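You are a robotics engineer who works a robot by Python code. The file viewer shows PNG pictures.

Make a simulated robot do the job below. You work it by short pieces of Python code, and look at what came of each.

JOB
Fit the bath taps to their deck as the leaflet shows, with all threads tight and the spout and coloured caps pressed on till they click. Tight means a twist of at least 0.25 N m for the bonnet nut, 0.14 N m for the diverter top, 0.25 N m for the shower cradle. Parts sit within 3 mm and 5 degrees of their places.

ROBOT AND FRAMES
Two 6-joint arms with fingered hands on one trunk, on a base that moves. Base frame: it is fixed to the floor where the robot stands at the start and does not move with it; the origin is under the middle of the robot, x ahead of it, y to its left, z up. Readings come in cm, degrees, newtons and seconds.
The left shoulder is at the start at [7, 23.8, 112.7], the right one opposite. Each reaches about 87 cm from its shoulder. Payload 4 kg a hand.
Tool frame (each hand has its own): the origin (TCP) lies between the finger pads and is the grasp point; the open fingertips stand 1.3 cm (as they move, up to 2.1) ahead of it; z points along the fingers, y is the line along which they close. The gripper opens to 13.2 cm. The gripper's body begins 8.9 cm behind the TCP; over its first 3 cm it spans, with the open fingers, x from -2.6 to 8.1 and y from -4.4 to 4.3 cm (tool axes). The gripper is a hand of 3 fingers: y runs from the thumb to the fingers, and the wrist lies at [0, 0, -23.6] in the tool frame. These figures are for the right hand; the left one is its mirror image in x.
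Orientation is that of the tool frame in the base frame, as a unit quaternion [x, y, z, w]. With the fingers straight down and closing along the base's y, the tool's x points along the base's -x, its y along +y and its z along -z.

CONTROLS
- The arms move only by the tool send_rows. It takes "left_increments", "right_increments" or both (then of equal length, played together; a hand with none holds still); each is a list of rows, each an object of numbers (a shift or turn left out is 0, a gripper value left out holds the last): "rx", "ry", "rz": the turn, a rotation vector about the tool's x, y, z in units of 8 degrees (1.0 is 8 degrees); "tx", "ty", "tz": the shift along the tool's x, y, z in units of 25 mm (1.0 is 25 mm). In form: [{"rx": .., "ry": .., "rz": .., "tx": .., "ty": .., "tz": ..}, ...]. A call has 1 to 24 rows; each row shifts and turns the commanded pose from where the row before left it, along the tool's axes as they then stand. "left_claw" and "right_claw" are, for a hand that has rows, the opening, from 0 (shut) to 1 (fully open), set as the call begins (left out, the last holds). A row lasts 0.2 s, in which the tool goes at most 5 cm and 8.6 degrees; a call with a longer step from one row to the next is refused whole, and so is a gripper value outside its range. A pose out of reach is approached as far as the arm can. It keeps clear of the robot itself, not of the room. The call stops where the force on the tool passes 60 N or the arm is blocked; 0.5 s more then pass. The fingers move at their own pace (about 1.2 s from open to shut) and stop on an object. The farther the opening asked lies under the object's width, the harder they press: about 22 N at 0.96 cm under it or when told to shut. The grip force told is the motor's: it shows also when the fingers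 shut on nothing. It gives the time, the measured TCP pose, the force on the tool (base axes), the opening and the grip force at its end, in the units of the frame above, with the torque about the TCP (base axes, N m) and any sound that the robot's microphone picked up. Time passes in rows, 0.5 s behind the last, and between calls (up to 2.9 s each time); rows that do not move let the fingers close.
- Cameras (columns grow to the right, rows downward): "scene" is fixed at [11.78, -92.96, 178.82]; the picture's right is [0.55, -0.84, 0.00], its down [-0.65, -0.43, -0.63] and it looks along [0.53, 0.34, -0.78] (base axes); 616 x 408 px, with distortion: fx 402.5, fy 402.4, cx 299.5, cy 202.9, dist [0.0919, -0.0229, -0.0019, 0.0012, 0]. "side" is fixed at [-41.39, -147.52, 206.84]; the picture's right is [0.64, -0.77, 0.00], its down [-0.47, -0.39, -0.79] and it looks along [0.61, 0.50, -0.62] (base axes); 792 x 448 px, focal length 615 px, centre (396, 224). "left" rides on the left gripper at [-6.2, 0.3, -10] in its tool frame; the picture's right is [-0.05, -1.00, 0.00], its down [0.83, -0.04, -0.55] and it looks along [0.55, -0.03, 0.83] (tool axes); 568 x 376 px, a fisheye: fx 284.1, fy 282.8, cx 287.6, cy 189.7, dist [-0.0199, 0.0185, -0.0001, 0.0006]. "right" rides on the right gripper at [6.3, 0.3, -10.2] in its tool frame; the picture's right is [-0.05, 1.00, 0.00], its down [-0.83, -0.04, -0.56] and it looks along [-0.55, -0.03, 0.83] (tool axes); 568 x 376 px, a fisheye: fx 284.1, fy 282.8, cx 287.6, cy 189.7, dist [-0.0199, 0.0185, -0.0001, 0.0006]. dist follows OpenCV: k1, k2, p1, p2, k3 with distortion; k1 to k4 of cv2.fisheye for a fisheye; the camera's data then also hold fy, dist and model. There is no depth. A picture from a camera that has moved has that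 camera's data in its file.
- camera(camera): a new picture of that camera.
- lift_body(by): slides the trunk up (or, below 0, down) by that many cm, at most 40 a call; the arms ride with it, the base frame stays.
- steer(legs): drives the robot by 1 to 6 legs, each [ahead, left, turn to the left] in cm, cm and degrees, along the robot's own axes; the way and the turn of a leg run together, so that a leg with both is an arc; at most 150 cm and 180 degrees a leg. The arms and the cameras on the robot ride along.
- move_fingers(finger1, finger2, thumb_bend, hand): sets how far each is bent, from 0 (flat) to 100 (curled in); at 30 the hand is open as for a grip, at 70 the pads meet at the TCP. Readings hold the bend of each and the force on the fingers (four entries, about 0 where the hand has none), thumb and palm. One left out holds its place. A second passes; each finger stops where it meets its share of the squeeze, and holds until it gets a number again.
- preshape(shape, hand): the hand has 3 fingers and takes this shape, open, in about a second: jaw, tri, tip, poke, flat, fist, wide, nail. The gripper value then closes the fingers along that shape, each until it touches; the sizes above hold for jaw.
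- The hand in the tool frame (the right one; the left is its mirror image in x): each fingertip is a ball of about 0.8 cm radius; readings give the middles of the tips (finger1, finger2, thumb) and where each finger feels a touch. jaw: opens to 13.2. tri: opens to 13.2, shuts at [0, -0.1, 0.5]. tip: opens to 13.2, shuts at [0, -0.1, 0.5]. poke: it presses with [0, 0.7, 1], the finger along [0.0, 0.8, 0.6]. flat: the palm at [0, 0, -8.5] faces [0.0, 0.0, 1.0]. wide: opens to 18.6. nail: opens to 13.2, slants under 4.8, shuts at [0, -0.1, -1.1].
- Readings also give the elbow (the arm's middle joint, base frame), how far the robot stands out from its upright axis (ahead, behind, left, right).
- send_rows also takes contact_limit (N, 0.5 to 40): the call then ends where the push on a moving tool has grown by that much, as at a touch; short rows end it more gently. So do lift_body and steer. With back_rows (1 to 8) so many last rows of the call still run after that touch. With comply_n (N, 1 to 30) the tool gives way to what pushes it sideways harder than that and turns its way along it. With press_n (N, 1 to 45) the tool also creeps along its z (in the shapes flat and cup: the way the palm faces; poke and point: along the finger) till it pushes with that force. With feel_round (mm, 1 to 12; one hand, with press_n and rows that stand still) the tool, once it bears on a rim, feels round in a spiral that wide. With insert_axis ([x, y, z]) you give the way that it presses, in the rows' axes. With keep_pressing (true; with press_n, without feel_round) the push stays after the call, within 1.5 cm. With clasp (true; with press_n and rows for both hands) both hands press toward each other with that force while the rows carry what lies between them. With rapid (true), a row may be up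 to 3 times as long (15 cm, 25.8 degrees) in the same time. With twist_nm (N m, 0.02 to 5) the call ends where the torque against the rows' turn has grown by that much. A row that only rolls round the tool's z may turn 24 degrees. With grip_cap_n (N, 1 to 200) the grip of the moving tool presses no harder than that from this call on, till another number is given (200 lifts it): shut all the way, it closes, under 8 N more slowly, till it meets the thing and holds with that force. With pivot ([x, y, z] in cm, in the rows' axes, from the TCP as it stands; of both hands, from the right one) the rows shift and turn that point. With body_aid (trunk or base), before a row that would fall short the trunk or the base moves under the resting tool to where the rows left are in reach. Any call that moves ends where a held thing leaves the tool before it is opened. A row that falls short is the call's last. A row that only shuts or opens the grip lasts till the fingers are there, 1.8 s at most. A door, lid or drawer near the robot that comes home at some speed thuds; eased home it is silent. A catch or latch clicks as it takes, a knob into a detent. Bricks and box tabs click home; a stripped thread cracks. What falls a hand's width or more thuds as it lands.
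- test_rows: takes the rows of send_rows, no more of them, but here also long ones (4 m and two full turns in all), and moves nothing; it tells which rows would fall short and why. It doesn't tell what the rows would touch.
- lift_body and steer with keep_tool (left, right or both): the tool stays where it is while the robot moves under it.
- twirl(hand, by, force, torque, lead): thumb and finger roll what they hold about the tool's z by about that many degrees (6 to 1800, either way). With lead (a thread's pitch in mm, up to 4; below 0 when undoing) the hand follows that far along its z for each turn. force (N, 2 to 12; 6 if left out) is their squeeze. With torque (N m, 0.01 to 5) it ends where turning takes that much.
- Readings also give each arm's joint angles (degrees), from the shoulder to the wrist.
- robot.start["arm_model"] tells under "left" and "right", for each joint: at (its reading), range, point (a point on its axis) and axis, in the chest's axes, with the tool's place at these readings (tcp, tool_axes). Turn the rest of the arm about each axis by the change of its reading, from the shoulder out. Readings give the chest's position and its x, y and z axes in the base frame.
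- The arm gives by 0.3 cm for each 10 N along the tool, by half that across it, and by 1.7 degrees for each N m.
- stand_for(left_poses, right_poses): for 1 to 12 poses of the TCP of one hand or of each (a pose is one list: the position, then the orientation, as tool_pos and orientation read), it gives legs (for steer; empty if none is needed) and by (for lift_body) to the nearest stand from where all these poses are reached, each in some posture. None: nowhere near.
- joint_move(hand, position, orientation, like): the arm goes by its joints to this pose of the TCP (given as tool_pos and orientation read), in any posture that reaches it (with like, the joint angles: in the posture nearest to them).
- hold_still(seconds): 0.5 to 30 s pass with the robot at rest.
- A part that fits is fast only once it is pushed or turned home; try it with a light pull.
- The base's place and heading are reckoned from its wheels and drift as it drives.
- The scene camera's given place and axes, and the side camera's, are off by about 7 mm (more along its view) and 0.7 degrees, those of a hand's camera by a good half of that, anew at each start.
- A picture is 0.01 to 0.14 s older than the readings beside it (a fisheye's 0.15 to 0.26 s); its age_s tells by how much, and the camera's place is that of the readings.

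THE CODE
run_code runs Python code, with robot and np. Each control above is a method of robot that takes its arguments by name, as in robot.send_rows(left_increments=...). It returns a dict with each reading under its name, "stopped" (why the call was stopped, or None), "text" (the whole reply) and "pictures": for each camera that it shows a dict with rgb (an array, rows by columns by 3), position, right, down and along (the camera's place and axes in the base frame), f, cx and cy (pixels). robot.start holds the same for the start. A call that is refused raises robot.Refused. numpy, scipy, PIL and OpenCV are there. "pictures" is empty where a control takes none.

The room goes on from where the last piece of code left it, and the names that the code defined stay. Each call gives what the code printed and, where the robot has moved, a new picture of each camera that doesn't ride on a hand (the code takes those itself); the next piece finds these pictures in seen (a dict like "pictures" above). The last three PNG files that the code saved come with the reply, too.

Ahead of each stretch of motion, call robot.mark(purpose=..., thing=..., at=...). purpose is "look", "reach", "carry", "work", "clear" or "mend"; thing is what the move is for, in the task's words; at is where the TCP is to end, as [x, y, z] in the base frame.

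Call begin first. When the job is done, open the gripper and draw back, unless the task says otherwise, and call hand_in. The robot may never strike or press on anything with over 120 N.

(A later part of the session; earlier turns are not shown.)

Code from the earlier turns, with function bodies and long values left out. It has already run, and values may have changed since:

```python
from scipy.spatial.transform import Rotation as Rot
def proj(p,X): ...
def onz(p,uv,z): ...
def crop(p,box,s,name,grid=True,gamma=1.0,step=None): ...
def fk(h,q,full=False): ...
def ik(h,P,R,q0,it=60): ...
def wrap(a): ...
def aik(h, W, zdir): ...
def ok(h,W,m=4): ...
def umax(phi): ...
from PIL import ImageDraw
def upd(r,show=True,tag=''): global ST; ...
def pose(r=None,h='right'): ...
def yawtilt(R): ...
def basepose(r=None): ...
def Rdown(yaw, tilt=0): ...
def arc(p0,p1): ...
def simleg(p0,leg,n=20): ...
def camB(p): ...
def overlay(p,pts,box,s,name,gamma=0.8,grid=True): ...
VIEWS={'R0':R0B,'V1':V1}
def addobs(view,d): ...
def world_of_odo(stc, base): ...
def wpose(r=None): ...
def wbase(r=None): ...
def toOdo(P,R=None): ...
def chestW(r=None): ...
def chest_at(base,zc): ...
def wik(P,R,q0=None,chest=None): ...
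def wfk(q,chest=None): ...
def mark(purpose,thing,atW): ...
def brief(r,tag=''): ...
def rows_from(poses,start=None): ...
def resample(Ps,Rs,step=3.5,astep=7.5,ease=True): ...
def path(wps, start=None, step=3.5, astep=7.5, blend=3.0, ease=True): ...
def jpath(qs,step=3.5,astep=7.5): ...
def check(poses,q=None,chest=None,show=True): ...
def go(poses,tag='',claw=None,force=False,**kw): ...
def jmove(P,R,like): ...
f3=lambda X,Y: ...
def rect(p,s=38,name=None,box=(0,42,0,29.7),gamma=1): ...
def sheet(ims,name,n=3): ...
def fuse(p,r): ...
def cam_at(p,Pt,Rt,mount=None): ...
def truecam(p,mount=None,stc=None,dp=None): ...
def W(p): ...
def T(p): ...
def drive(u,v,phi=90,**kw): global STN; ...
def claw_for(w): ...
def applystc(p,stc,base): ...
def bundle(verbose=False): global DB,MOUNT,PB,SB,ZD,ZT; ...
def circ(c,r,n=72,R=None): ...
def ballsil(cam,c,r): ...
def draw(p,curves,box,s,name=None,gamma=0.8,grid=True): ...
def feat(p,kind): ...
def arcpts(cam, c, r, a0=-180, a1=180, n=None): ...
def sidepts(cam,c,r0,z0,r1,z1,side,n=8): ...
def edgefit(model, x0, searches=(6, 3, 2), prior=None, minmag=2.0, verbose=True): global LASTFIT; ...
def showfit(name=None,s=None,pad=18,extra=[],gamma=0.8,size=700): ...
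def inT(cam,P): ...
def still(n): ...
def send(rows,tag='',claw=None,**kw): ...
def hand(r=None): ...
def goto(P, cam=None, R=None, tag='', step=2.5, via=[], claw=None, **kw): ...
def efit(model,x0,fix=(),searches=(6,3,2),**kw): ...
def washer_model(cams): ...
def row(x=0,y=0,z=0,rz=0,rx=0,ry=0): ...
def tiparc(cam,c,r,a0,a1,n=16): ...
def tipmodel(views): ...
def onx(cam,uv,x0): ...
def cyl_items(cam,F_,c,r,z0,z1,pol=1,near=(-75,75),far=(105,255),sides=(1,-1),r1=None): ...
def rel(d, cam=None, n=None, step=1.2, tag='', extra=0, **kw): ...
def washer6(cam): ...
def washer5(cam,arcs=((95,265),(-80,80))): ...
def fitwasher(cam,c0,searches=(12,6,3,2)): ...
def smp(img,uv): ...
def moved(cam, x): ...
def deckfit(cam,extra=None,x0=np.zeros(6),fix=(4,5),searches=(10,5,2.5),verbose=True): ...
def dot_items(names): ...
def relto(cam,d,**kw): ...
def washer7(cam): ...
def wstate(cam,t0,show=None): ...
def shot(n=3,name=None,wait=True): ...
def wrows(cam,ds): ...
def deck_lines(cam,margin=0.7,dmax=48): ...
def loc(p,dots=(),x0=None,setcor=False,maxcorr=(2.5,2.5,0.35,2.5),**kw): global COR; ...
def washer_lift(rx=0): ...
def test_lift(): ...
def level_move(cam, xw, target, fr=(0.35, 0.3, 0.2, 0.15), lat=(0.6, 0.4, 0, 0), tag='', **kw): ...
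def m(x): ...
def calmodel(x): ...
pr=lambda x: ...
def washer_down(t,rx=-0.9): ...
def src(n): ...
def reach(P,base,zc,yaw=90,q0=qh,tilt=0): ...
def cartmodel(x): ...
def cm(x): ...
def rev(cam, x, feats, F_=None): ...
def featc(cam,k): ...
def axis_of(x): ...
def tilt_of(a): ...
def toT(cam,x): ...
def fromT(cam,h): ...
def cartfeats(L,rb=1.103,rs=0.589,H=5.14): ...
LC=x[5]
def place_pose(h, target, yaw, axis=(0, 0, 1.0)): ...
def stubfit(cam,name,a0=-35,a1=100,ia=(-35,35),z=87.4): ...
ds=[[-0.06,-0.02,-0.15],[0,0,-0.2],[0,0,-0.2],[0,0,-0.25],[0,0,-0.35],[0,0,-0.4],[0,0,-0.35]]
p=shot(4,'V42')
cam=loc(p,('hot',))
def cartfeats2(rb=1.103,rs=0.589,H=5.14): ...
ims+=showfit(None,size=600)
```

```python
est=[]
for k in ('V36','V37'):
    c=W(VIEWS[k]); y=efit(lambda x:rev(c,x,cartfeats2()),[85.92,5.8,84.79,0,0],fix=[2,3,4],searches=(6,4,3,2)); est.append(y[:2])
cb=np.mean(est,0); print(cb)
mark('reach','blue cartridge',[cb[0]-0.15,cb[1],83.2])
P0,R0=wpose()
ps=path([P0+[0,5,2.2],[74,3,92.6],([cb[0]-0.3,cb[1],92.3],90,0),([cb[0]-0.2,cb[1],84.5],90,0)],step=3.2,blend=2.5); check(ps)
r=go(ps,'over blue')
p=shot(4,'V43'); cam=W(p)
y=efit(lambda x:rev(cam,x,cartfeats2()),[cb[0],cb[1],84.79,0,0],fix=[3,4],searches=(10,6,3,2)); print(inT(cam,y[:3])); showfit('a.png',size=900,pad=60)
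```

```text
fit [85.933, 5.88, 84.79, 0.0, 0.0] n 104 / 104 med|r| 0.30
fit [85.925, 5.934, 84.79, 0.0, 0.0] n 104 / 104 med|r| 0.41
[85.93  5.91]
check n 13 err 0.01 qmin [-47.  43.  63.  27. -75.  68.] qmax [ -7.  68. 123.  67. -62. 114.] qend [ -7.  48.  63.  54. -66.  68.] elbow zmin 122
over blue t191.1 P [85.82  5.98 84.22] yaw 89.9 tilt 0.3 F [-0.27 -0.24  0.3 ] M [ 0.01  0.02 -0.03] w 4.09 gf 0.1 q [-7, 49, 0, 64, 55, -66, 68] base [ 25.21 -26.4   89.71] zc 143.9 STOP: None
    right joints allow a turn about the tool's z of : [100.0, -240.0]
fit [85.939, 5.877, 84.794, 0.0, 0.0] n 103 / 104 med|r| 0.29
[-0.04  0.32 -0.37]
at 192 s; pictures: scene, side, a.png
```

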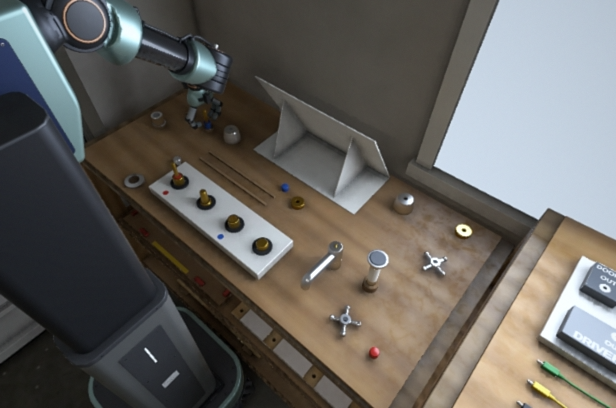

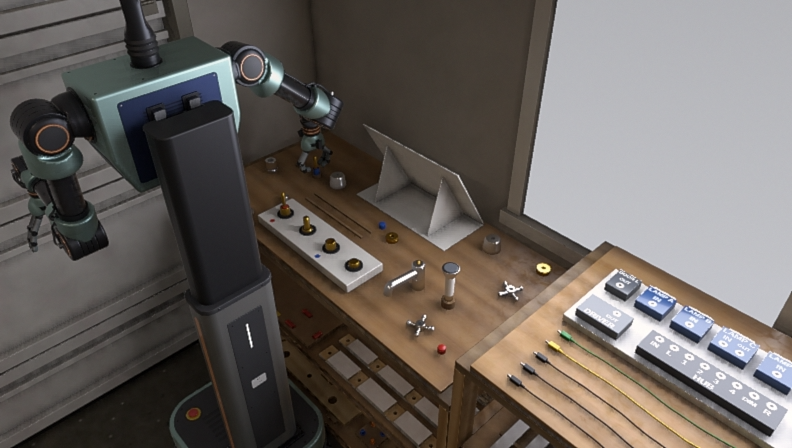

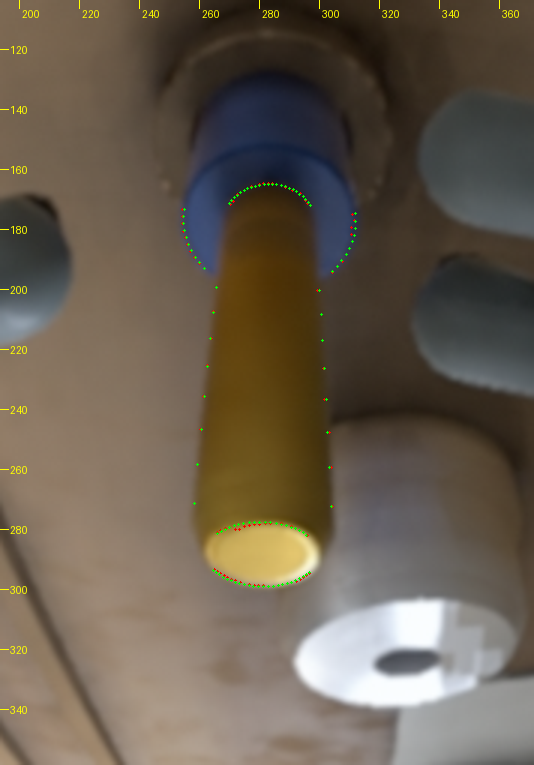

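```python
t=inT(cam,y[:3]); d=t-np.array([0.03,0.02,-1.63])
r=send([row(d[0]*0.6,d[1]*0.6,d[2]*0.5),row(d[0]*0.4,d[1]*0.4,d[2]*0.35),row(z=d[2]*0.15)],'down')
r=send(still(1),'pinch',claw=0,grip_cap_n=10); hand()
mark('carry','blue cartridge',[61.9,-33.3,87.6])
P0,R0=wpose()
ps=path([P0+[0,0,3.2],P0+[-3,-0.5,6.8],[71.5,0.5,90.6]],step=2.6,blend=1.6); check(ps)
print(np.array([p_[0] for p_ in ps[:5]])-P0)
r=go(ps,'lift'); hand()
p=shot(4,'V44'); cam=W(p)
x=efit(lambda x:rev(cam,x,cartfeats(LC)),fromT(cam,(np.array([0.04,0,-1.68]),np.array([0,0,-1]))),searches=(10,6,4,3,2)); hc=toT(cam,x); print(hc); showfit('a.png',size=900,pad=60)
```

```text
down t192.6 P [86.09  5.64 83.25] yaw 89.9 tilt 0.3 F [-0.77  0.51  0.2 ] M [-0.03 -0.   -0.01] w 4.09 gf 0.1 q [-6, 47, 0, 60, 54, -65, 66] base [ 25.21 -26.4   89.71] zc 143.9 STOP: None
    right joints allow a turn about the tool's z of : [100.0, -230.0]
pinch t194.8 P [86.09  5.77 83.09] yaw 89.9 tilt 0.3 F [0.37 0.25 0.3 ] M [-0.02  0.01 -0.05] w 1.33 gf 10.1 q [-6, 47, 0, 60, 54, -65, 66] base [ 25.21 -26.4   89.71] zc 143.9 STOP: None
    left_mean force : [0.1, -0.08, -0.11]
    right_mean force : [0.31, -0.06, 0.15]
    right_touch : [[0.66, 0.81, -0.64], [-0.75, 0.82, -0.62], [-0.03, -1.14, -1.08]]
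    right joints allow a turn about the tool's z of : [100.0, -230.0]
   tips [[1.22, 1.27, -1.01], [-1.2, 1.38, -1.12], [-0.06, -1.85, -1.31]] bend [72.0, 72.0, 54.0] ff [4.8, 4.5, 0.0, 0.1, 8.9, 0.1]
check n 9 err 0.00 qmin [-36.  48.  62.  53. -67.  67.] qmax [ -6.  63. 108.  62. -63. 107.] qend [-36.  62. 108.  53. -63. 107.] elbow zmin 122
[[ 0.    0.    1.26]
 [-0.52 -0.09  3.69]
 [-2.06 -0.35  5.66]
 [-4.12 -0.97  6.84]
 [-6.45 -1.92  7.01]]
lift t197.2 P [71.37  0.64 90.75] yaw 89.9 tilt 0.2 F [ 0.26 -0.47 -1.2 ] M [-0.01 -0.01  0.02] w 1.29 gf 10.2 q [-37, 63, 0, 108, 53, -62, 108] base [ 25.21 -26.4   89.71] zc 143.9 STOP: None
    right_touch : [[0.65, 0.79, -0.61], [-0.74, 0.78, -0.6], [0.04, -1.06, -1.01]]
    right joints allow a turn about the tool's z of : [60.0, -280.0]
   tips [[1.22, 1.27, -1.01], [-1.2, 1.38, -1.12], [0.04, -1.81, -1.2]] bend [72.0, 72.0, 54.0] ff [5.2, 4.8, 0.1, 0.1, 8.8, 0.1]
fit [71.411, 0.589, 92.321, -0.519, 4.315] n 121 / 124 med|r| 0.20
(array([ 0.08,  0.01, -1.58]), array([ 0.01,  0.07, -1.  ]))
at 198 s; pictures: scene, side, a.png
```

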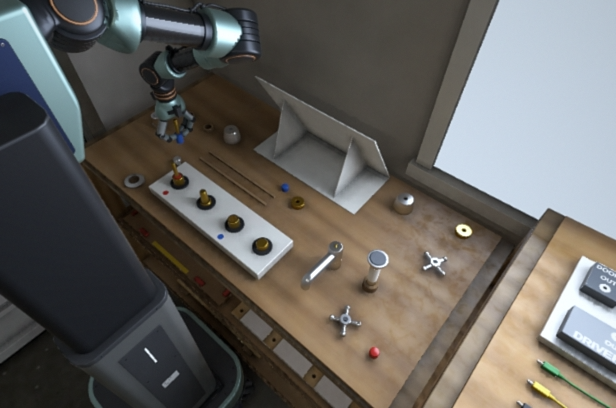

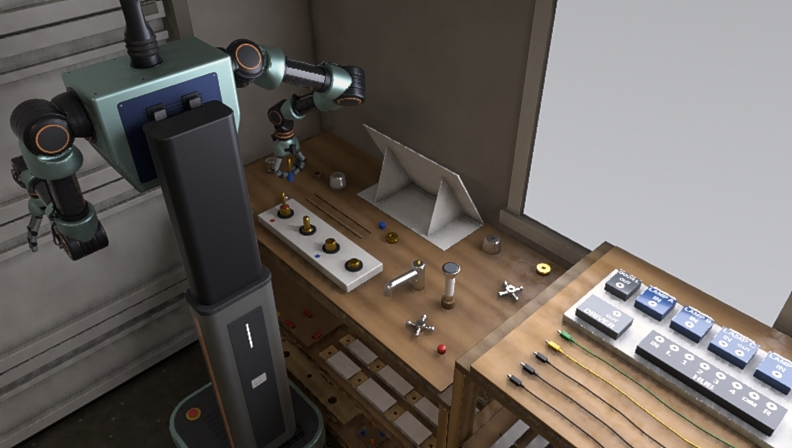

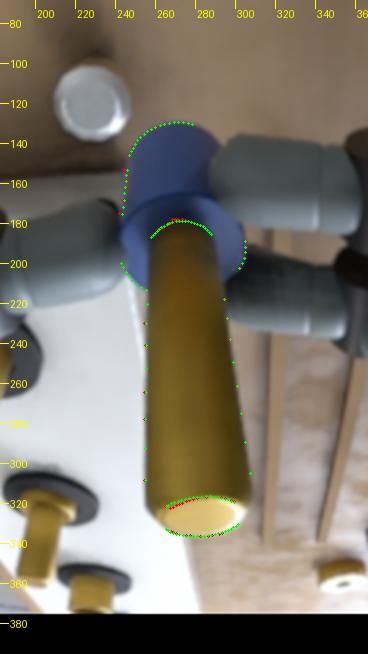

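```python
r=drive(24.9,-57.3,90)
Pp,Rp=place_pose(hc,[61.83,-33.3,87.4+3.45+1.1],90)
ps=path([(Pp,Rp)],step=3); check(ps)
r=go(ps,'hover'); hand()
p=shot(4,'V45'); cam=loc(p,('cold',),setcor=True)
x=efit(lambda x:rev(cam,x,cartfeats(LC)),fromT(cam,hc),searches=(6,4,3,2)); hc=toT(cam,x); print(hc)
s=stubfit(cam,'cold'); print('foot - stub',x[:3]-axis_of(x)*3.44-s[:3])
draw(cam,[(l[1],0) for l in LASTFIT]+[(proj(cam,arcpts(cam,[61.83,-33.3,87.4],1.6)[0]),1),(proj(cam,arcpts(cam,[61.83,-33.3,87.4],1.16)[0]),2)],(160,70,340,230),6,'a.png')
```

```text
drive t200.4 P [ 70.76 -29.94  90.78] yaw 90.1 tilt 0.1 F [-0.22 -0.63  0.1 ] M [-0.01  0.06  0.  ] w 1.25 gf 9.6 q [-37, 64, 0, 108, 53, -63, 108] base [ 24.22 -56.98  89.71] zc 143.8 STOP: None
    right_touch : [[0.66, 0.89, -0.65], [-0.78, 0.74, -0.61], [0.12, -1.23, -1.13]]
check n 5 err 0.00 qmin [-37.  41. 110.  28. -80. 110.] qmax [-37.  61. 122.  50. -65. 113.] qend [-37.  41. 122.  28. -80. 111.] elbow zmin 123
hover t202.3 P [ 61.87 -33.39  90.44] yaw 90.2 tilt 4.0 F [-0.22 -0.63 -0.7 ] M [0.04 0.02 0.01] w 1.25 gf 10.2 q [-38, 41, 0, 122, 28, -79, 111] base [ 24.22 -56.97  89.71] zc 143.8 STOP: None
    right_touch : [[0.68, 0.77, -0.56], [-0.69, 0.67, -0.55], [0.1, -1.2, -1.01]]
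    right joints allow a turn about the tool's z of : [60.0, -280.0]
   tips [[1.22, 1.27, -1.01], [-1.22, 1.2, -1.11], [0.04, -1.81, -1.2]] bend [72.0, 73.0, 54.0] ff [5.0, 5.1, 0.1, 0.0, 8.6, 0.1]
fit [0.261, 0.157, 0.099, 0.026, 0.0, 0.0] n 136 / 136 med|r| 0.10
   TCP true [ 62.21 -33.31  90.43] corr [0.26 0.16 0.1  0.03]
fit [62.019, -33.197, 91.953, 0.226, -1.102] n 110 / 124 med|r| 0.32
(array([ 0.12, -0.08, -1.53]), array([-0.  ,  0.05, -1.  ]))
fit [61.831, -33.3, 87.4, 0.0, 0.0, 1.58, 1.16] n 37 / 41 med|r| 0.22
foot - stub [0.25 0.12 1.11]
at 203 s; pictures: scene, side, a.png
```

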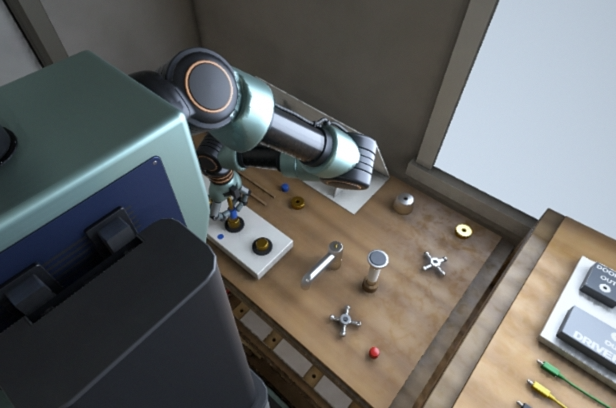

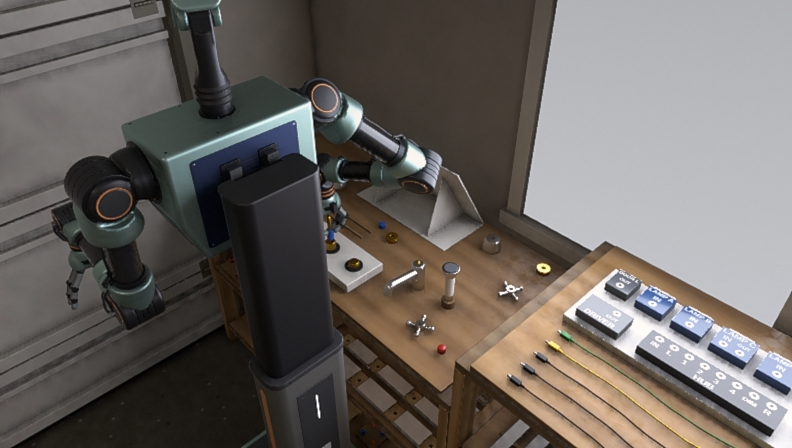

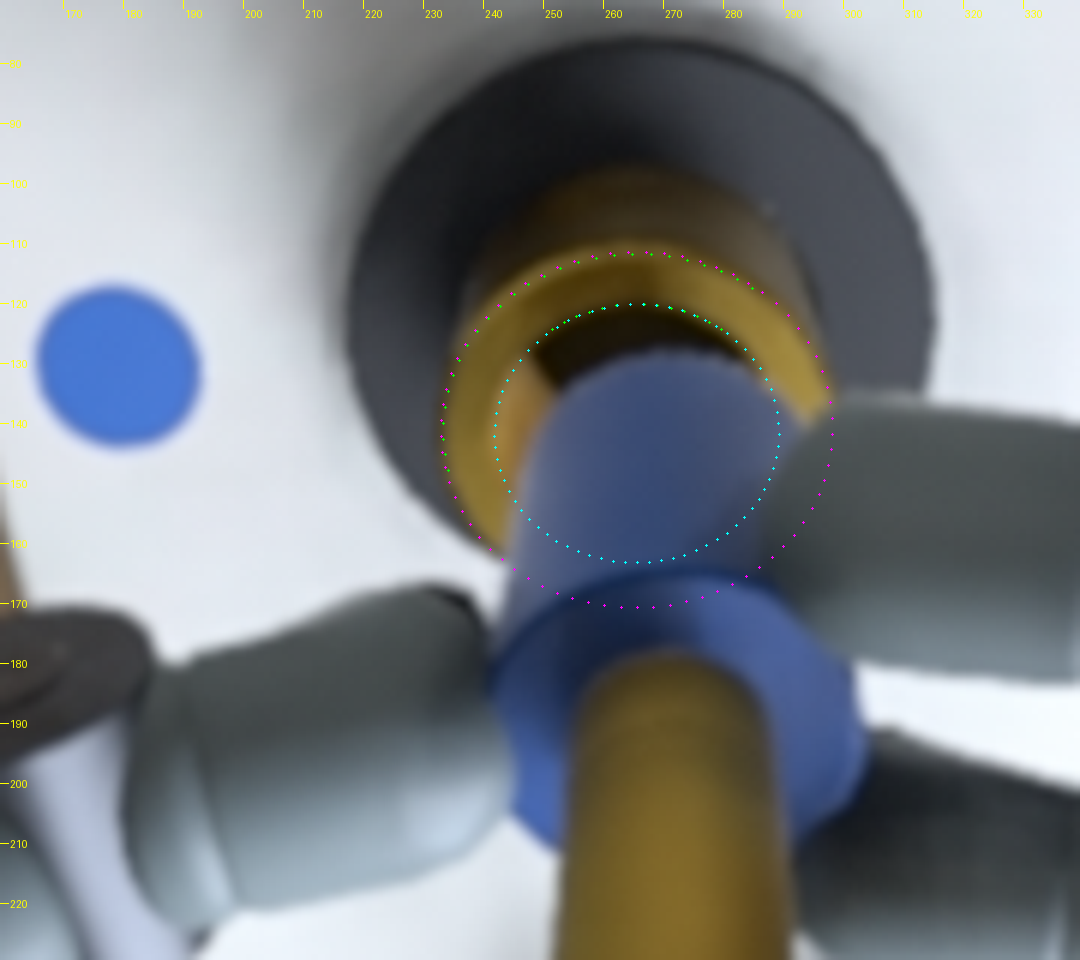

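```python
r=level_move(cam,x,[61.83,-33.3,87.4+3.45+0.3],fr=(0.4,0.35,0.25),lat=(0.6,0.4,0),tag='align')
p=shot(4,'V46'); cam=loc(p,('cold',))
x=efit(lambda x:rev(cam,x,cartfeats(LC)),fromT(cam,hc),searches=(4,3,2)); hc=toT(cam,x); print(hc)
s=stubfit(cam,'cold'); e=x[:3]-axis_of(x)*3.44-s[:3]; print('foot - stub',e)
if np.linalg.norm(e[:2])<0.2:
    dz=cam['Pt'][2]-87.6; fr=np.array([0.15,0.2,0.2,0.25,0.35,0.4,0.35]); fr=fr/fr.sum()*dz
    ds=[[-e[0]*(i==0),-e[1]*(i==0),-f] for i,f in enumerate(fr)]
    r=send(wrows(cam,ds),'insert',contact_limit=3); hand()
    p=shot(3,wait=False)
crop(p,(170,80,400,376),4,'a.png',gamma=0.7)
```

```text
align t203.9 P [ 62.07 -33.35  89.48] yaw 90.3 tilt 3.2 F [-0.73 -0.6  -0.9 ] M [ 0.01 -0.02 -0.01] w 1.25 gf 10.0 q [-37, 40, 0, 120, 28, -78, 110] base [ 24.49 -56.83  89.74] zc 143.8 STOP: None
    right_touch : [[0.64, 0.77, -0.65], [-0.73, 0.62, -0.57], [0.18, -1.18, -1.09]]
    right joints allow a turn about the tool's z of : [60.0, -280.0]
fit [0.004, 0.055, 0.076, -0.08, 0.0, 0.0] n 136 / 136 med|r| 0.10
   TCP true [ 62.08 -33.4   89.55] corr [ 0.    0.05  0.08 -0.08]
fit [61.918, -33.287, 91.082, 0.507, -0.176] n 111 / 124 med|r| 0.38
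(array([ 0.12, -0.07, -1.54]), array([-0.  ,  0.05, -1.  ]))
fit [61.823, -33.214, 87.4, 0.0, 0.0, 1.58, 1.16] n 38 / 41 med|r| 0.15
foot - stub [ 0.11 -0.04  0.24]
insert t206.3 P [ 62.02 -33.28  87.62] yaw 90.3 tilt 3.2 F [ 0.28  0.14 -1.7 ] M [ 0.   -0.01 -0.04] w 1.27 gf 9.9 q [-36, 36, 0, 117, 26, -78, 106] base [ 24.49 -56.83  89.74] zc 143.8 STOP: None
    right_touch : [[0.75, 0.75, -0.65], [-0.66, 0.71, -0.61], [0.1, -1.17, -1.1]]
    right joints allow a turn about the tool's z of : [60.0, -270.0]
   tips [[1.22, 1.27, -1.01], [-1.22, 1.2, -1.11], [0.04, -1.81, -1.2]] bend [72.0, 73.0, 54.0] ff [5.4, 5.2, 0.0, 0.0, 9.0, 0.1]
at 206 s; pictures: scene, side, a.png
```

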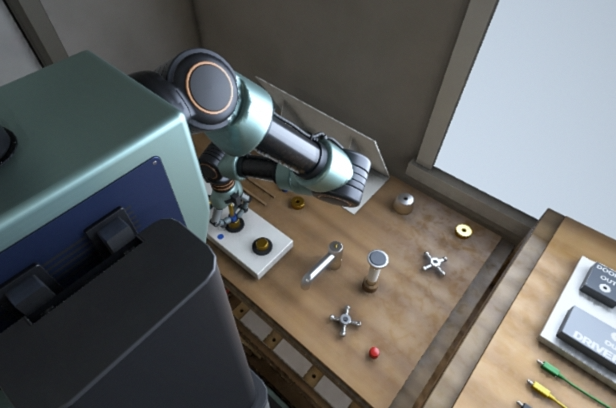

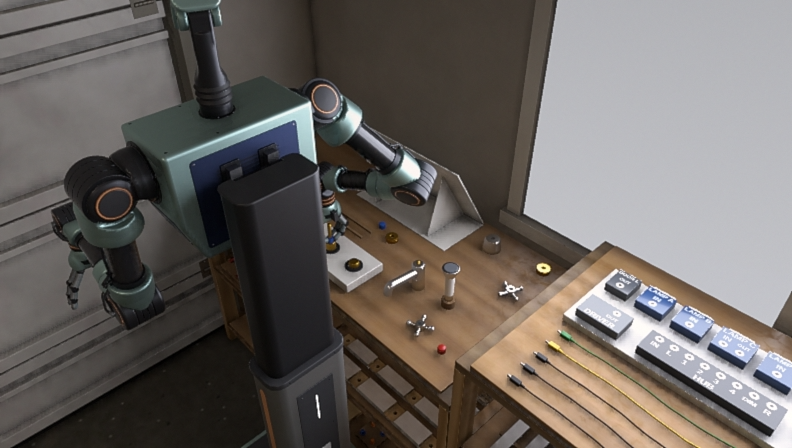

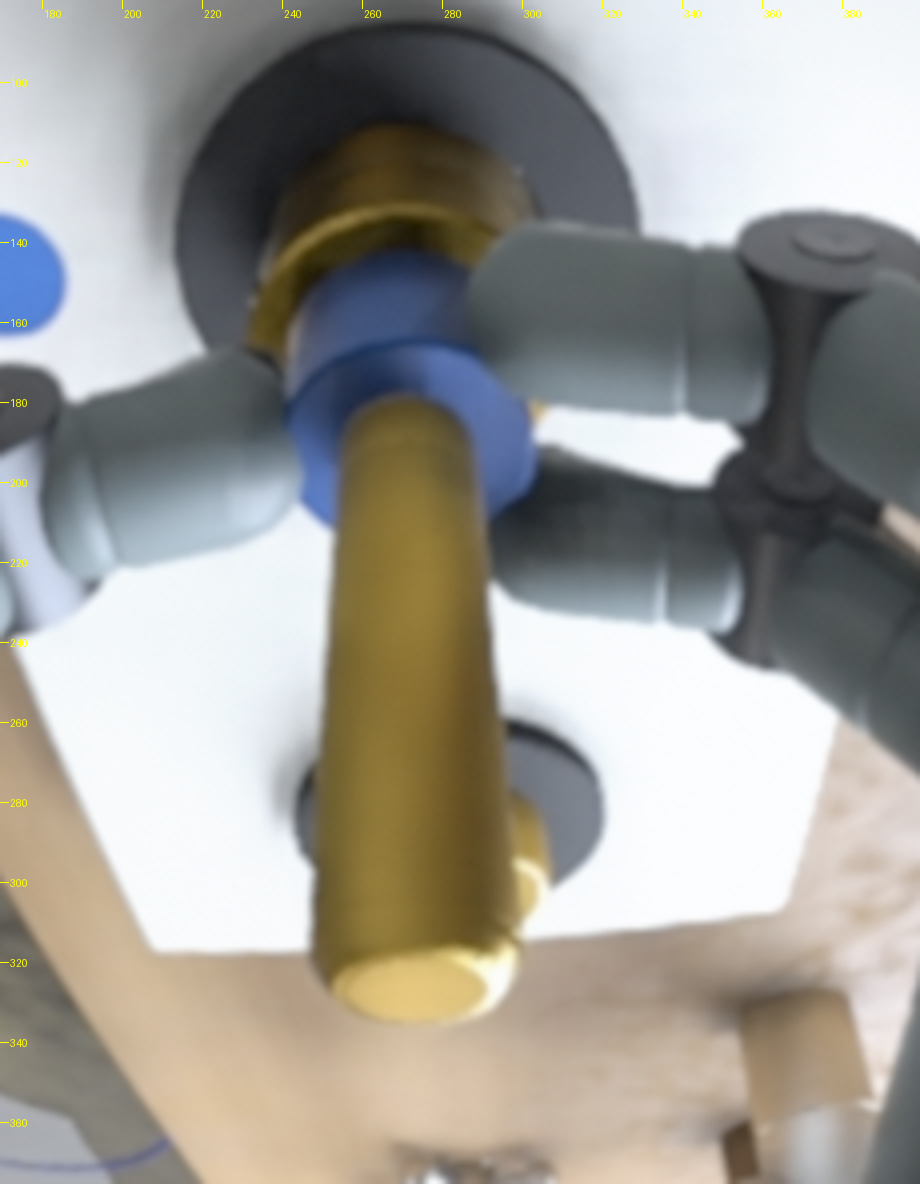

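```python
mark('clear','blue cartridge',[62,-33.3,88.5])
r=send(wrows(cam,[[0,0,0.0],[0,0,0.1],[0,0,0.3],[0,0,0.5]]),'release',claw=claw_for(4.6)); hand()
p=shot(4,'V47'); cam=loc(p,('cold',))
x=efit(lambda x:rev(cam,x,cartfeats2()),[61.83,-33.25,87.85,0,0],searches=(6,4,3,2)); ims=showfit(None,size=600,pad=40)
def views_of(P,rad=3.5,maxd=45,size=500,gamma=0.7,keys=None):
    out=[]
    for k in keys or VIEWS:
        try: c=W(VIEWS[k])
        except Exception: continue
        P=np.array(P,float); d=np.linalg.norm(P-c['position']); uv=proj(c,P)
        if (P-c['position'])@np.array(c['along'])/d>0.5 and 15<uv[0]<553 and 10<uv[1]<366 and d<maxd:
            h=int(284*rad/d)+1; im=crop(c,(uv[0]-h,uv[1]-h,uv[0]+h,uv[1]+h),size/(2*h),None,gamma=gamma)
            ImageDraw.Draw(im).text((size-110,size-20),'%s d=%.0f'%(k,d),fill=(0,255,0)); out.append((d,k,im))
    out.sort(key=lambda t:t[0]); print([(k,round(d)) for d,k,_ in out]); return [t[2] for t in out]
sheet(ims,'b.png'); sheet(views_of([80.9,-40.4,82.3])[:6],'a.png')
```

```text
release t208.2 P [ 61.79 -33.31  88.47] yaw 90.3 tilt 3.2 F [ 0.2  -0.78  0.6 ] M [-0.04 -0.02  0.01] w 4.69 gf 0.0 q [-36, 37, 0, 118, 26, -78, 107] base [ 24.49 -56.83  89.74] zc 143.8 STOP: None
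    right joints allow a turn about the tool's z of : [60.0, -280.0]
   tips [[1.15, 3.07, -0.92], [-1.2, 3.15, -1.05], [-0.02, -3.22, -1.16]] bend [60.0, 60.0, 42.0] ff [0.1, 0.0, 0.1, 0.0, 0.0, 0.1]
fit [0.019, 0.012, 0.022, -0.065, 0.0, 0.0] n 160 / 160 med|r| 0.10
   TCP true [ 61.89 -33.37  88.44] corr [ 0.02  0.01  0.02 -0.07]
fit [61.856, -33.152, 88.045, -0.368, 0.284] n 101 / 104 med|r| 0.28
[('V14', 24), ('V17', 26), ('V47', 28), ('V46', 28), ('V45', 29), ('V20', 30), ('V25', 37), ('V6', 40), ('V31', 44), ('V42', 44), ('V41', 45), ('V40', 45), ('V35', 45)]
at 209 s; pictures: scene, side, b.png, a.png
```

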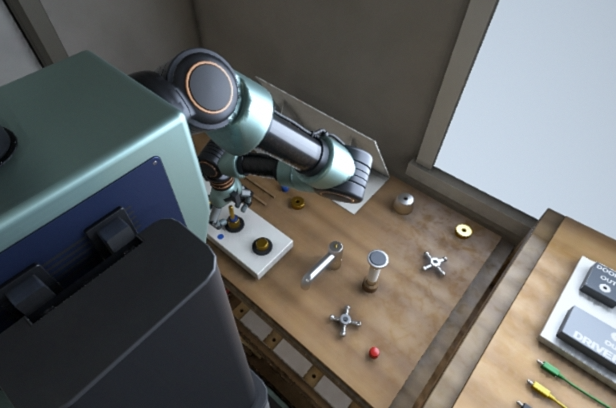

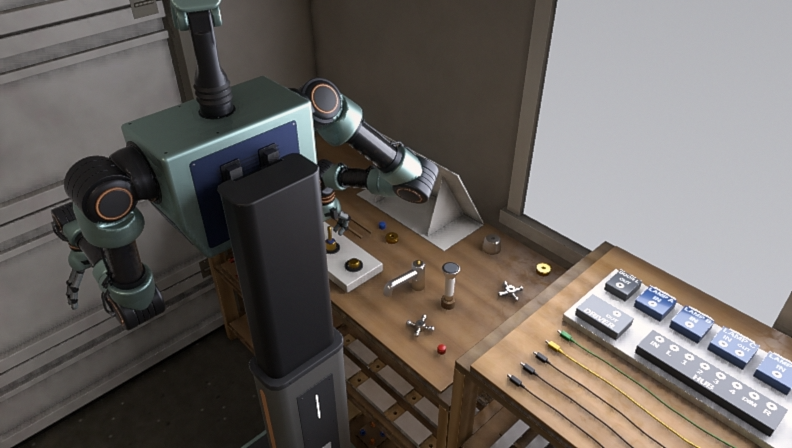

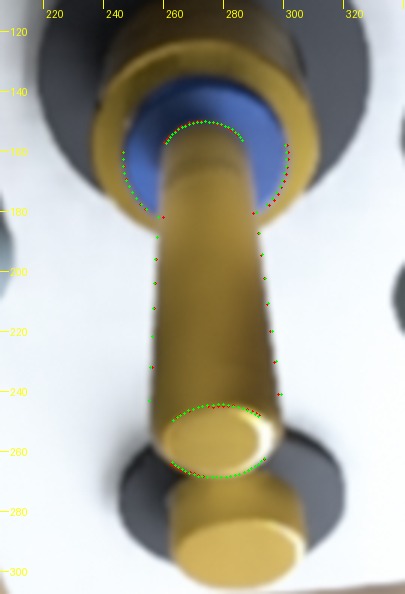

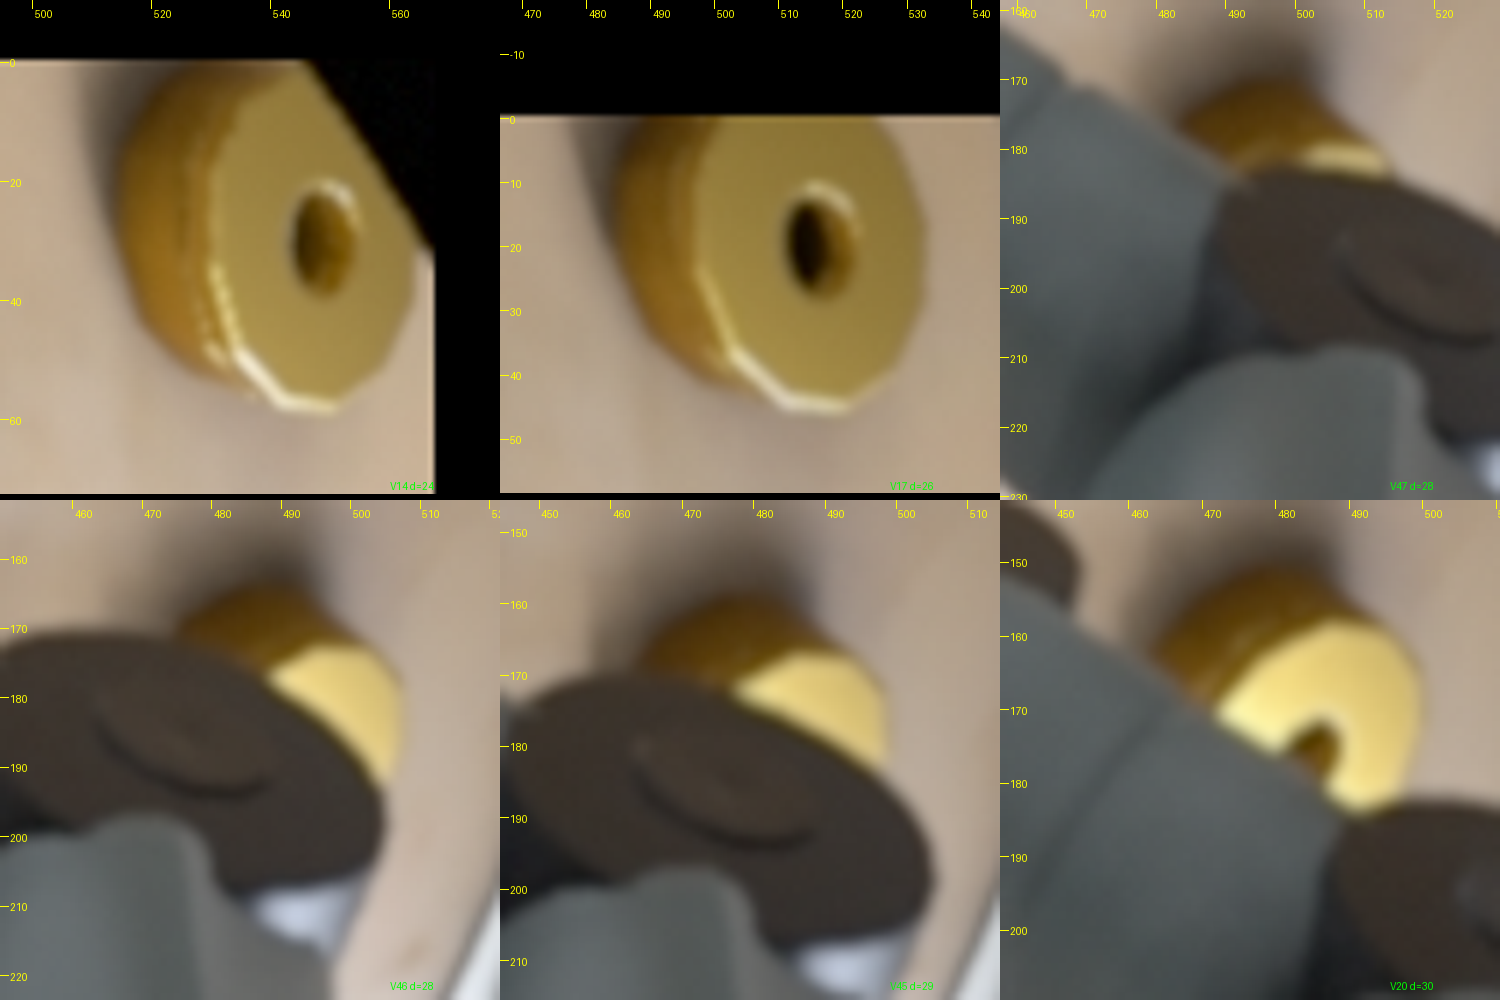

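```python
def polypts(cam,x,z,ap,ph,a0,a1,n=12,m=3):
    # points on the edges of a regular n-gon (apothem ap, a flat's normal heading ph) whose normals lie a0..a1 from the side toward the camera
    R=Rot.from_rotvec(np.radians([x[3],x[4],0])).as_matrix(); c=np.array(x[:3],float)
    key=(id(cam['rgb']),z if False else 0,a0,a1,n)
    d=R.T@(np.array(cam['position'])-c); b=np.degrees(np.arctan2(d[1],d[0]))
    if key not in PKS:
        ks=[k for k in range(n) if (ph+360/n*k-b-a0)%360<=(a1-a0)]; PKS[key]=ks
    P=[];N=[];Tn=[]; h=ap*np.tan(np.pi/n)
    for k in PKS[key]:
        a=np.radians(ph+360/n*k); nn=np.array([np.cos(a),np.sin(a),0]); tt=np.array([-np.sin(a),np.cos(a),0])
        for s in np.linspace(-0.65,0.65,m): P.append(ap*nn+s*h*tt+[0,0,z]); N.append(nn); Tn.append(tt)
    return np.array(P)@R.T+c,np.array(N)@R.T,np.array(Tn)@R.T
PKS={}
def nutmodel(cams):
    def m(x):
        # u,v,ztop,tu,tv,phase,apothem,height,hole
        out=[]
        for cam in cams:
            out+=[(cam,cam['rgb'],polypts(cam,x,0,x[6],x[5],80,280),0),(cam,cam['rgb'],polypts(cam,x,0,x[6],x[5],-70,70),0),(cam,cam['rgb'],polypts(cam,x,-x[7],x[6],x[5],-70,70),0)]
            out+=rev(cam,x,[('a',0,x[8],-70,70)])
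        return out
    return m
cs=[W(VIEWS[k]) for k in ('V14','V17')]
print(onz(cs[0],(549.5,29),82.95),onz(cs[1],(517,19.5),82.95))
best=[]
for ph in (0,10,20):
    PKS={}
    x=efit(nutmodel(cs),[80.9,-40.4,82.95,0,0,ph,2.0,1.6,0.68],fix=[2,3,4],searches=(5,3,2))
showfit('a.png',size=700)
```

```text
[ 81.56 -40.09  82.95] [ 81.43 -40.27  82.95]
fit [81.347, -40.217, 82.95, 0.0, 0.0, 0.094, 2.007, 1.795, 0.528] n 131 / 158 med|r| 0.50
fit [81.34, -40.219, 82.95, 0.0, 0.0, 6.811, 2.019, 1.77, 0.524] n 119 / 140 med|r| 0.50
fit [81.347, -40.221, 82.95, 0.0, 0.0, 24.664, 2.002, 1.736, 0.528] n 130 / 158 med|r| 0.48
at 209 s; pictures: a.png
```

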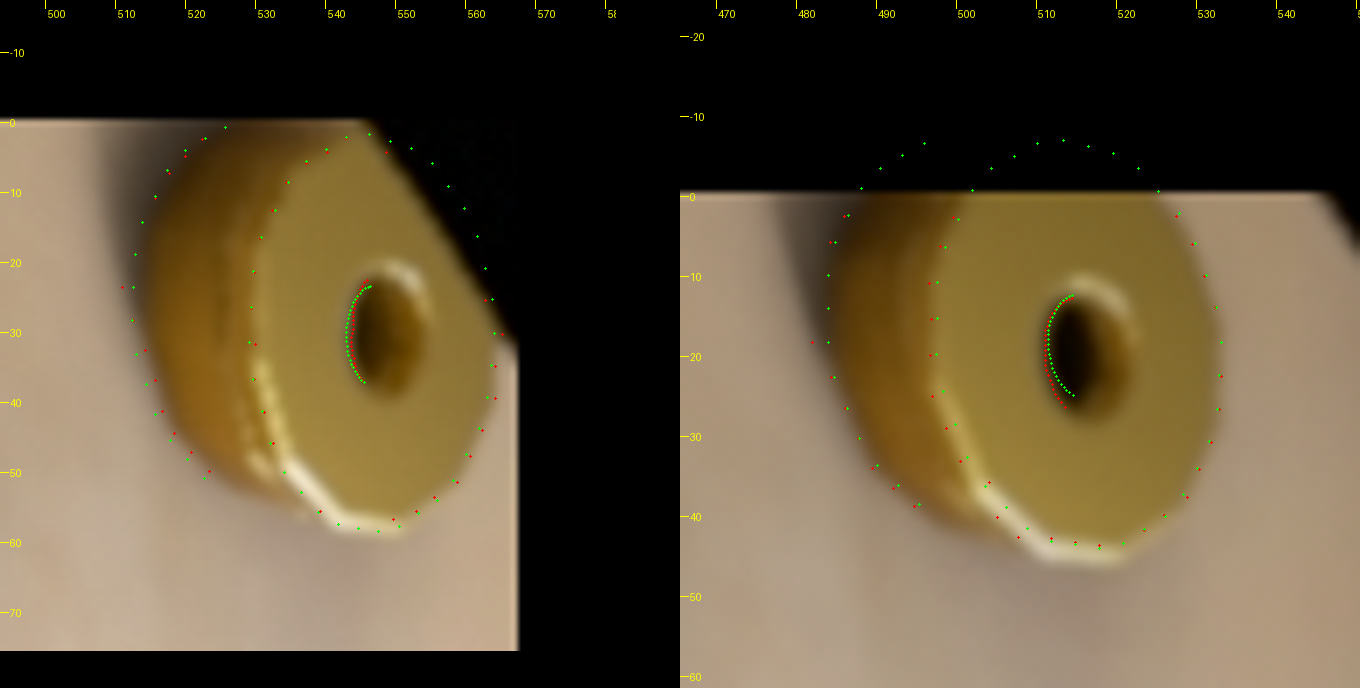

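```python
C=onz(cs[0],np.array([(530.5,34),(534,49),(541.5,57.5),(551,58.5),(559,51),(564,39)]),82.95)-[81.35,-40.2,82.95]
print(np.degrees(np.arctan2(C[:,1],C[:,0]))%30,np.linalg.norm(C,axis=1))
mark('reach','bonnet nut',[81.1,-40.3,81.3])
P0,R0=wpose()
ps=path([(P0+[0,-0.5,5.6],R0),([71,-38,93.5],150,0),([81.1,-40.3,86.5],215,0)],step=2.5,astep=8.3,blend=2.0); check(ps)
print([(p_[0].round(1).tolist(),round(yawtilt(p_[1])[0])) for p_ in ps[:7]])
```

```text
[10.55 13.39 13.83 15.58 16.08 15.73] [1.91 2.02 2.06 2.12 2.1  2.13]
check n 19 err 11.25 qmin [-66.  39.  94.  28. -79. -27.] qmax [-37. 104. 128.  72. -13. 126.] qend [-65.  80.  94.  72. -26. -27.] elbow zmin 122
[([61.8, -33.4, 89.6], 90), ([61.8, -33.6, 92.0], 90), ([62.5, -34.1, 93.7], 93), ([63.4, -34.5, 93.9], 101), ([64.6, -35.1, 93.9], 108), ([65.8, -35.6, 93.8], 116), ([67.0, -36.2, 93.7], 124)]
at 209 s; pictures: none, as the robot has not moved
```

```python
b=wbase(); ch=chest_at(b,148.9)
S=(P0+[0,0,5.1],R0)
for wp in ([([68,-34,93.6],135,0),([81.1,-40.3,86.5],210,0)],):
    ps=path(wp,start=S,step=2.5,astep=8.3,blend=3.0); e,Q=check(ps,chest=ch)
    print([(p_[0].round(1).tolist(),round(yawtilt(p_[1])[0]),int(q[0]),int(q[1])) for p_,q in zip(ps,Q)])
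print(reach([81.1,-40.3,81.2],b,148.9,210,q0=Q[-1]))
print(reach([61.83,-33.3,93.7],b,148.9,355,q0=[-37,40,0,120,28,-78,-150]))
print(reach([61.83,-33.3,85.7],b,148.9,355,q0=[-37,40,0,120,28,-78,-150]))
```

```text
check n 16 err 0.00 qmin [-47.  40.  82.  29. -76. -40.] qmax [-37.  61. 117.  64. -43. 104.] qend [-43.  57.  82.  64. -43. -40.] elbow zmin 127
[([62.4, -33.4, 93.6], 94, -36, 39), ([63.5, -33.5, 93.6], 102, -37, 43), ([64.6, -33.6, 93.6], 110, -39, 47), ([65.7, -33.7, 93.6], 118, -40, 50), ([66.7, -33.9, 93.5], 126, -41, 53), ([67.7, -34.2, 93.3], 134, -42, 56), ([69.2, -34.7, 92.8], 142, -43, 58), ([70.6, -35.3, 92.2], 150, -45, 60), ([72.0, -35.9, 91.4], 158, -46, 60), ([73.4, -36.6, 90.7], 166, -46, 60), ([74.8, -37.3, 89.9], 174, -46, 60), ([76.2, -38.0, 89.1], -178, -46, 60), ([77.6, -38.6, 88.4], -170, -45, 59), ([79.0, -39.3, 87.6], -162, -45, 58), ([80.4, -40.0, 86.9], -154, -43, 57), ([81.1, -40.3, 86.5], -150, -43, 56)]
(np.float64(0.001220563360042912), array([-31.05,  45.07,   0.  ,  68.54,  58.34, -45.55, -51.6 ]))
(np.float64(0.0030376621504154466), array([ -36.84,   41.59,    0.  ,  117.01,   33.48,  -74.84, -157.09]))
(np.float64(0.000629980821477948), array([ -30.31,   27.71,    0.  ,  100.77,   25.47,  -69.4 , -169.96]))
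at 209 s; pictures: none, as the robot has not moved
```

```python
r=upd(robot.lift_body(by=5.1),tag='trunk')
ps=path([([68,-34,93.7],135,0),([81.15,-40.25,85.5],210,0)],step=2.5,astep=8.3,blend=3.0)
r=go(ps,'over nut')
p=shot(5,'V48'); cam=W(p); PKS={}
x=efit(nutmodel([cam]),[81.2,-40.3,82.95,0,0,0,2.0,1.65,0.6],fix=[2,3,4,5,6,7,8],searches=(14,8,4))
x=efit(nutmodel([cam]),x,fix=[2,3,4],searches=(4,3,2)); showfit('b.png',size=900)
crop(p,(0,0,568,376),2.5,'a.png',gamma=0.8)
```

```text
trunk t210.0 P [ 61.87 -33.27  93.63] yaw 90.3 tilt 3.2 F [1.1  0.04 0.3 ] M [ 0.   -0.01  0.  ] w 4.69 gf 0.1 q [-36, 37, 0, 119, 27, -78, 108] base [ 24.49 -56.83  89.74] zc 148.8 STOP: None
over nut t213.6 P [ 81.11 -40.51  85.47] yaw -150.0 tilt 0.5 F [-0.51  0.84  1.1 ] M [-0.03 -0.01  0.01] w 4.7 gf 0.1 q [-42, 55, 0, 81, 63, -44, -41] base [ 24.49 -56.83  89.74] zc 148.7 STOP: None
    right joints allow a turn about the tool's z of : [210.0, -130.0]
fit [80.745, -40.518, 82.95, 0.0, 0.0, 0.0, 2.0, 1.65, 0.6] n 75 / 79 med|r| 0.62
fit [80.76, -40.539, 82.95, 0.0, 0.0, -3.128, 2.037, 1.507, 0.615] n 74 / 79 med|r| 0.17
at 214 s; pictures: scene, side, b.png, a.png
```

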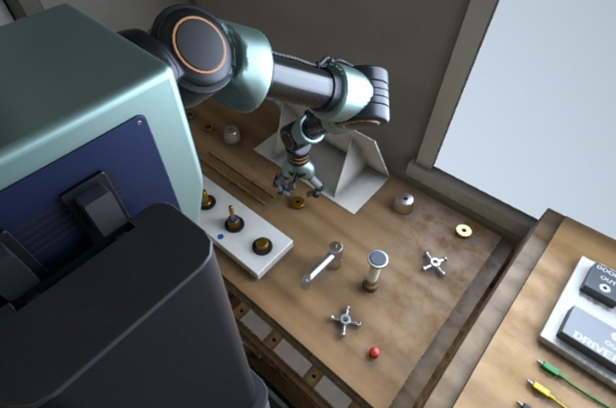

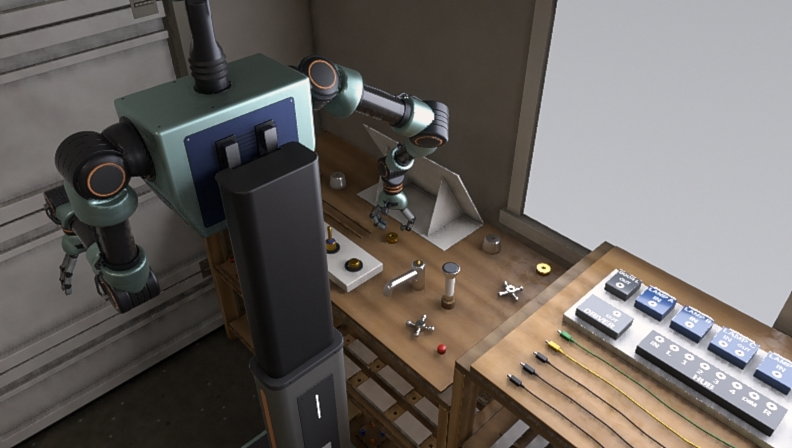

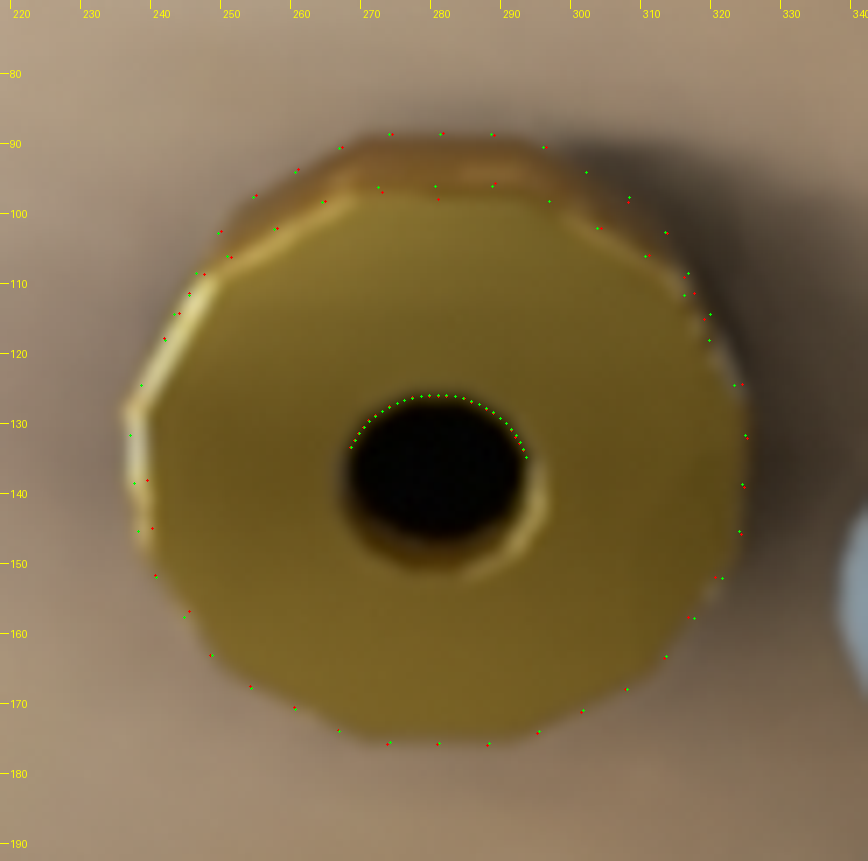

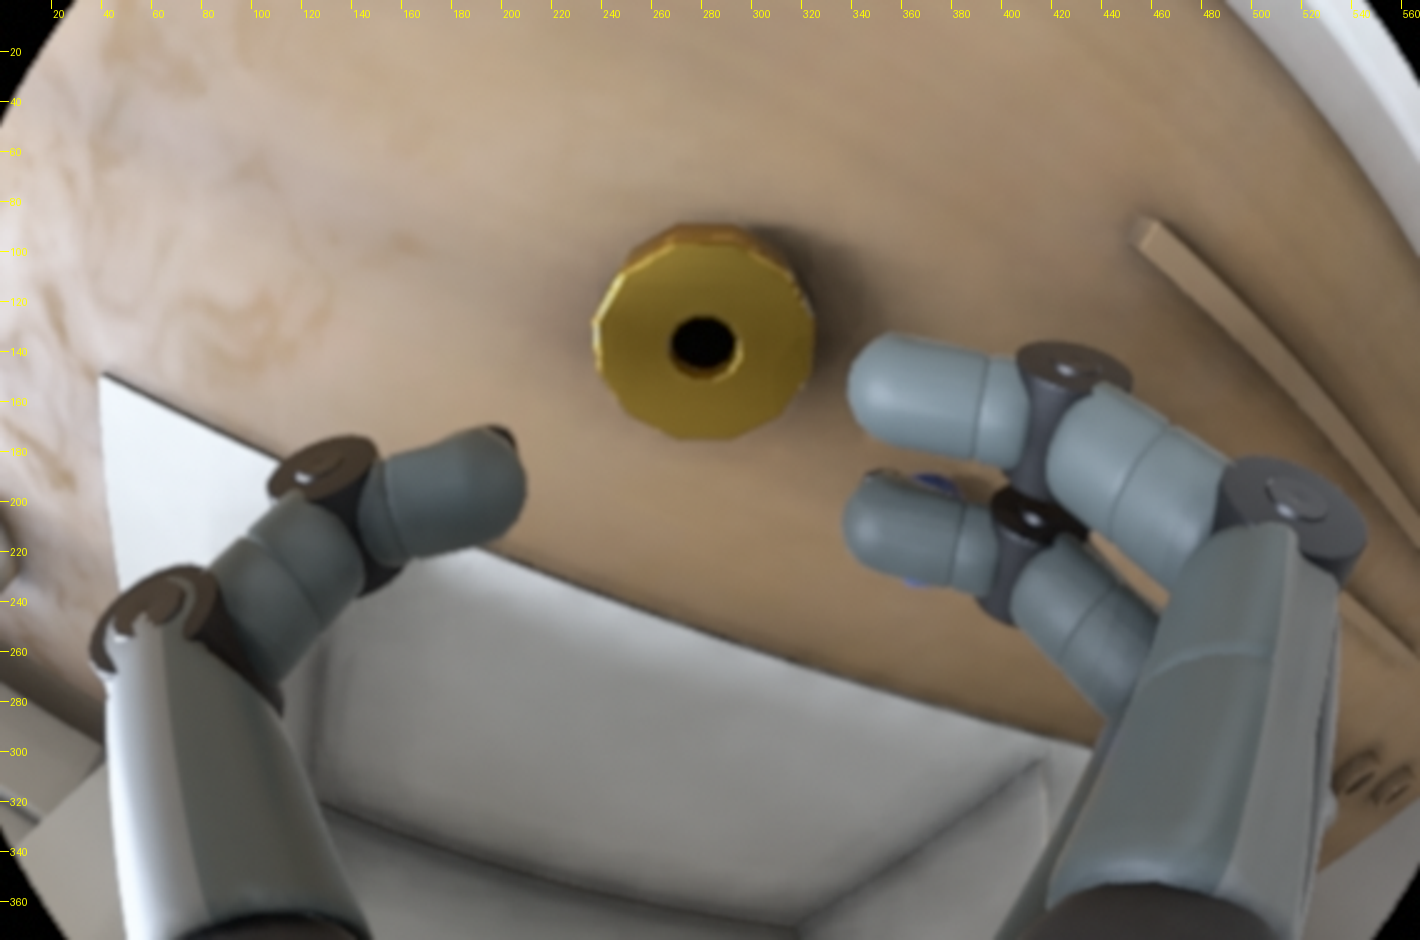

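```python
Rn=Rdown(210+x[5]); Pn=np.array([x[0],x[1],81.33])-Rn@[0,0.05,0]
ps=[(cam['Pt']+(Pn-cam['Pt'])*[a,a,b],Rn) for a,b in ((0.6,0.2),(1,0.5),(1,0.75),(1,0.92),(1,1))]
r=send(rows_from(ps,(cam['Pt'],cam['Rt'])),'down',contact_limit=4); hand()
p=shot(4,'V49'); cam2=W(p); PKS={}
def nutmodel2(cam,free=False):
    def m(x):
        out=[(cam,cam['rgb'],polypts(cam,x,0,x[6],x[5],135,225),0),(cam,cam['rgb'],polypts(cam,x,0,x[6],x[5],-45,45),0),(cam,cam['rgb'],polypts(cam,x,-x[7],x[6],x[5],-45,45),0)]
        return out+rev(cam,x,[('a',0,x[8],-70,70)])
    return m
xn=efit(nutmodel2(cam2),x,fix=[3,4,6],searches=(6,4,3,2)); print(inT(cam2,xn[:3])); showfit('a.png',size=1000,pad=45)
```

```text
down t216.2 P [ 80.7  -40.68  81.25] yaw -153.2 tilt 0.2 F [ 0.69  0.09 -0.3 ] M [0.05 0.02 0.  ] w 4.7 gf 0.1 q [-33, 45, 0, 72, 57, -45, -45] base [ 24.49 -56.83  89.74] zc 148.7 STOP: None
    right joints allow a turn about the tool's z of : [210.0, -120.0]
   tips [[1.15, 3.07, -0.92], [-1.2, 3.15, -1.05], [-0.02, -3.22, -1.16]] bend [60.0, 60.0, 42.0] ff [0.1, 0.0, 0.0, 0.0, 0.0, 0.0]
fit [81.004, -40.512, 82.827, 0.0, 0.0, -3.184, 2.037, 1.9, 0.665] n 55 / 55 med|r| 0.19
[-0.26  0.02 -1.55]
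at 217 s; pictures: scene, side, a.png
```

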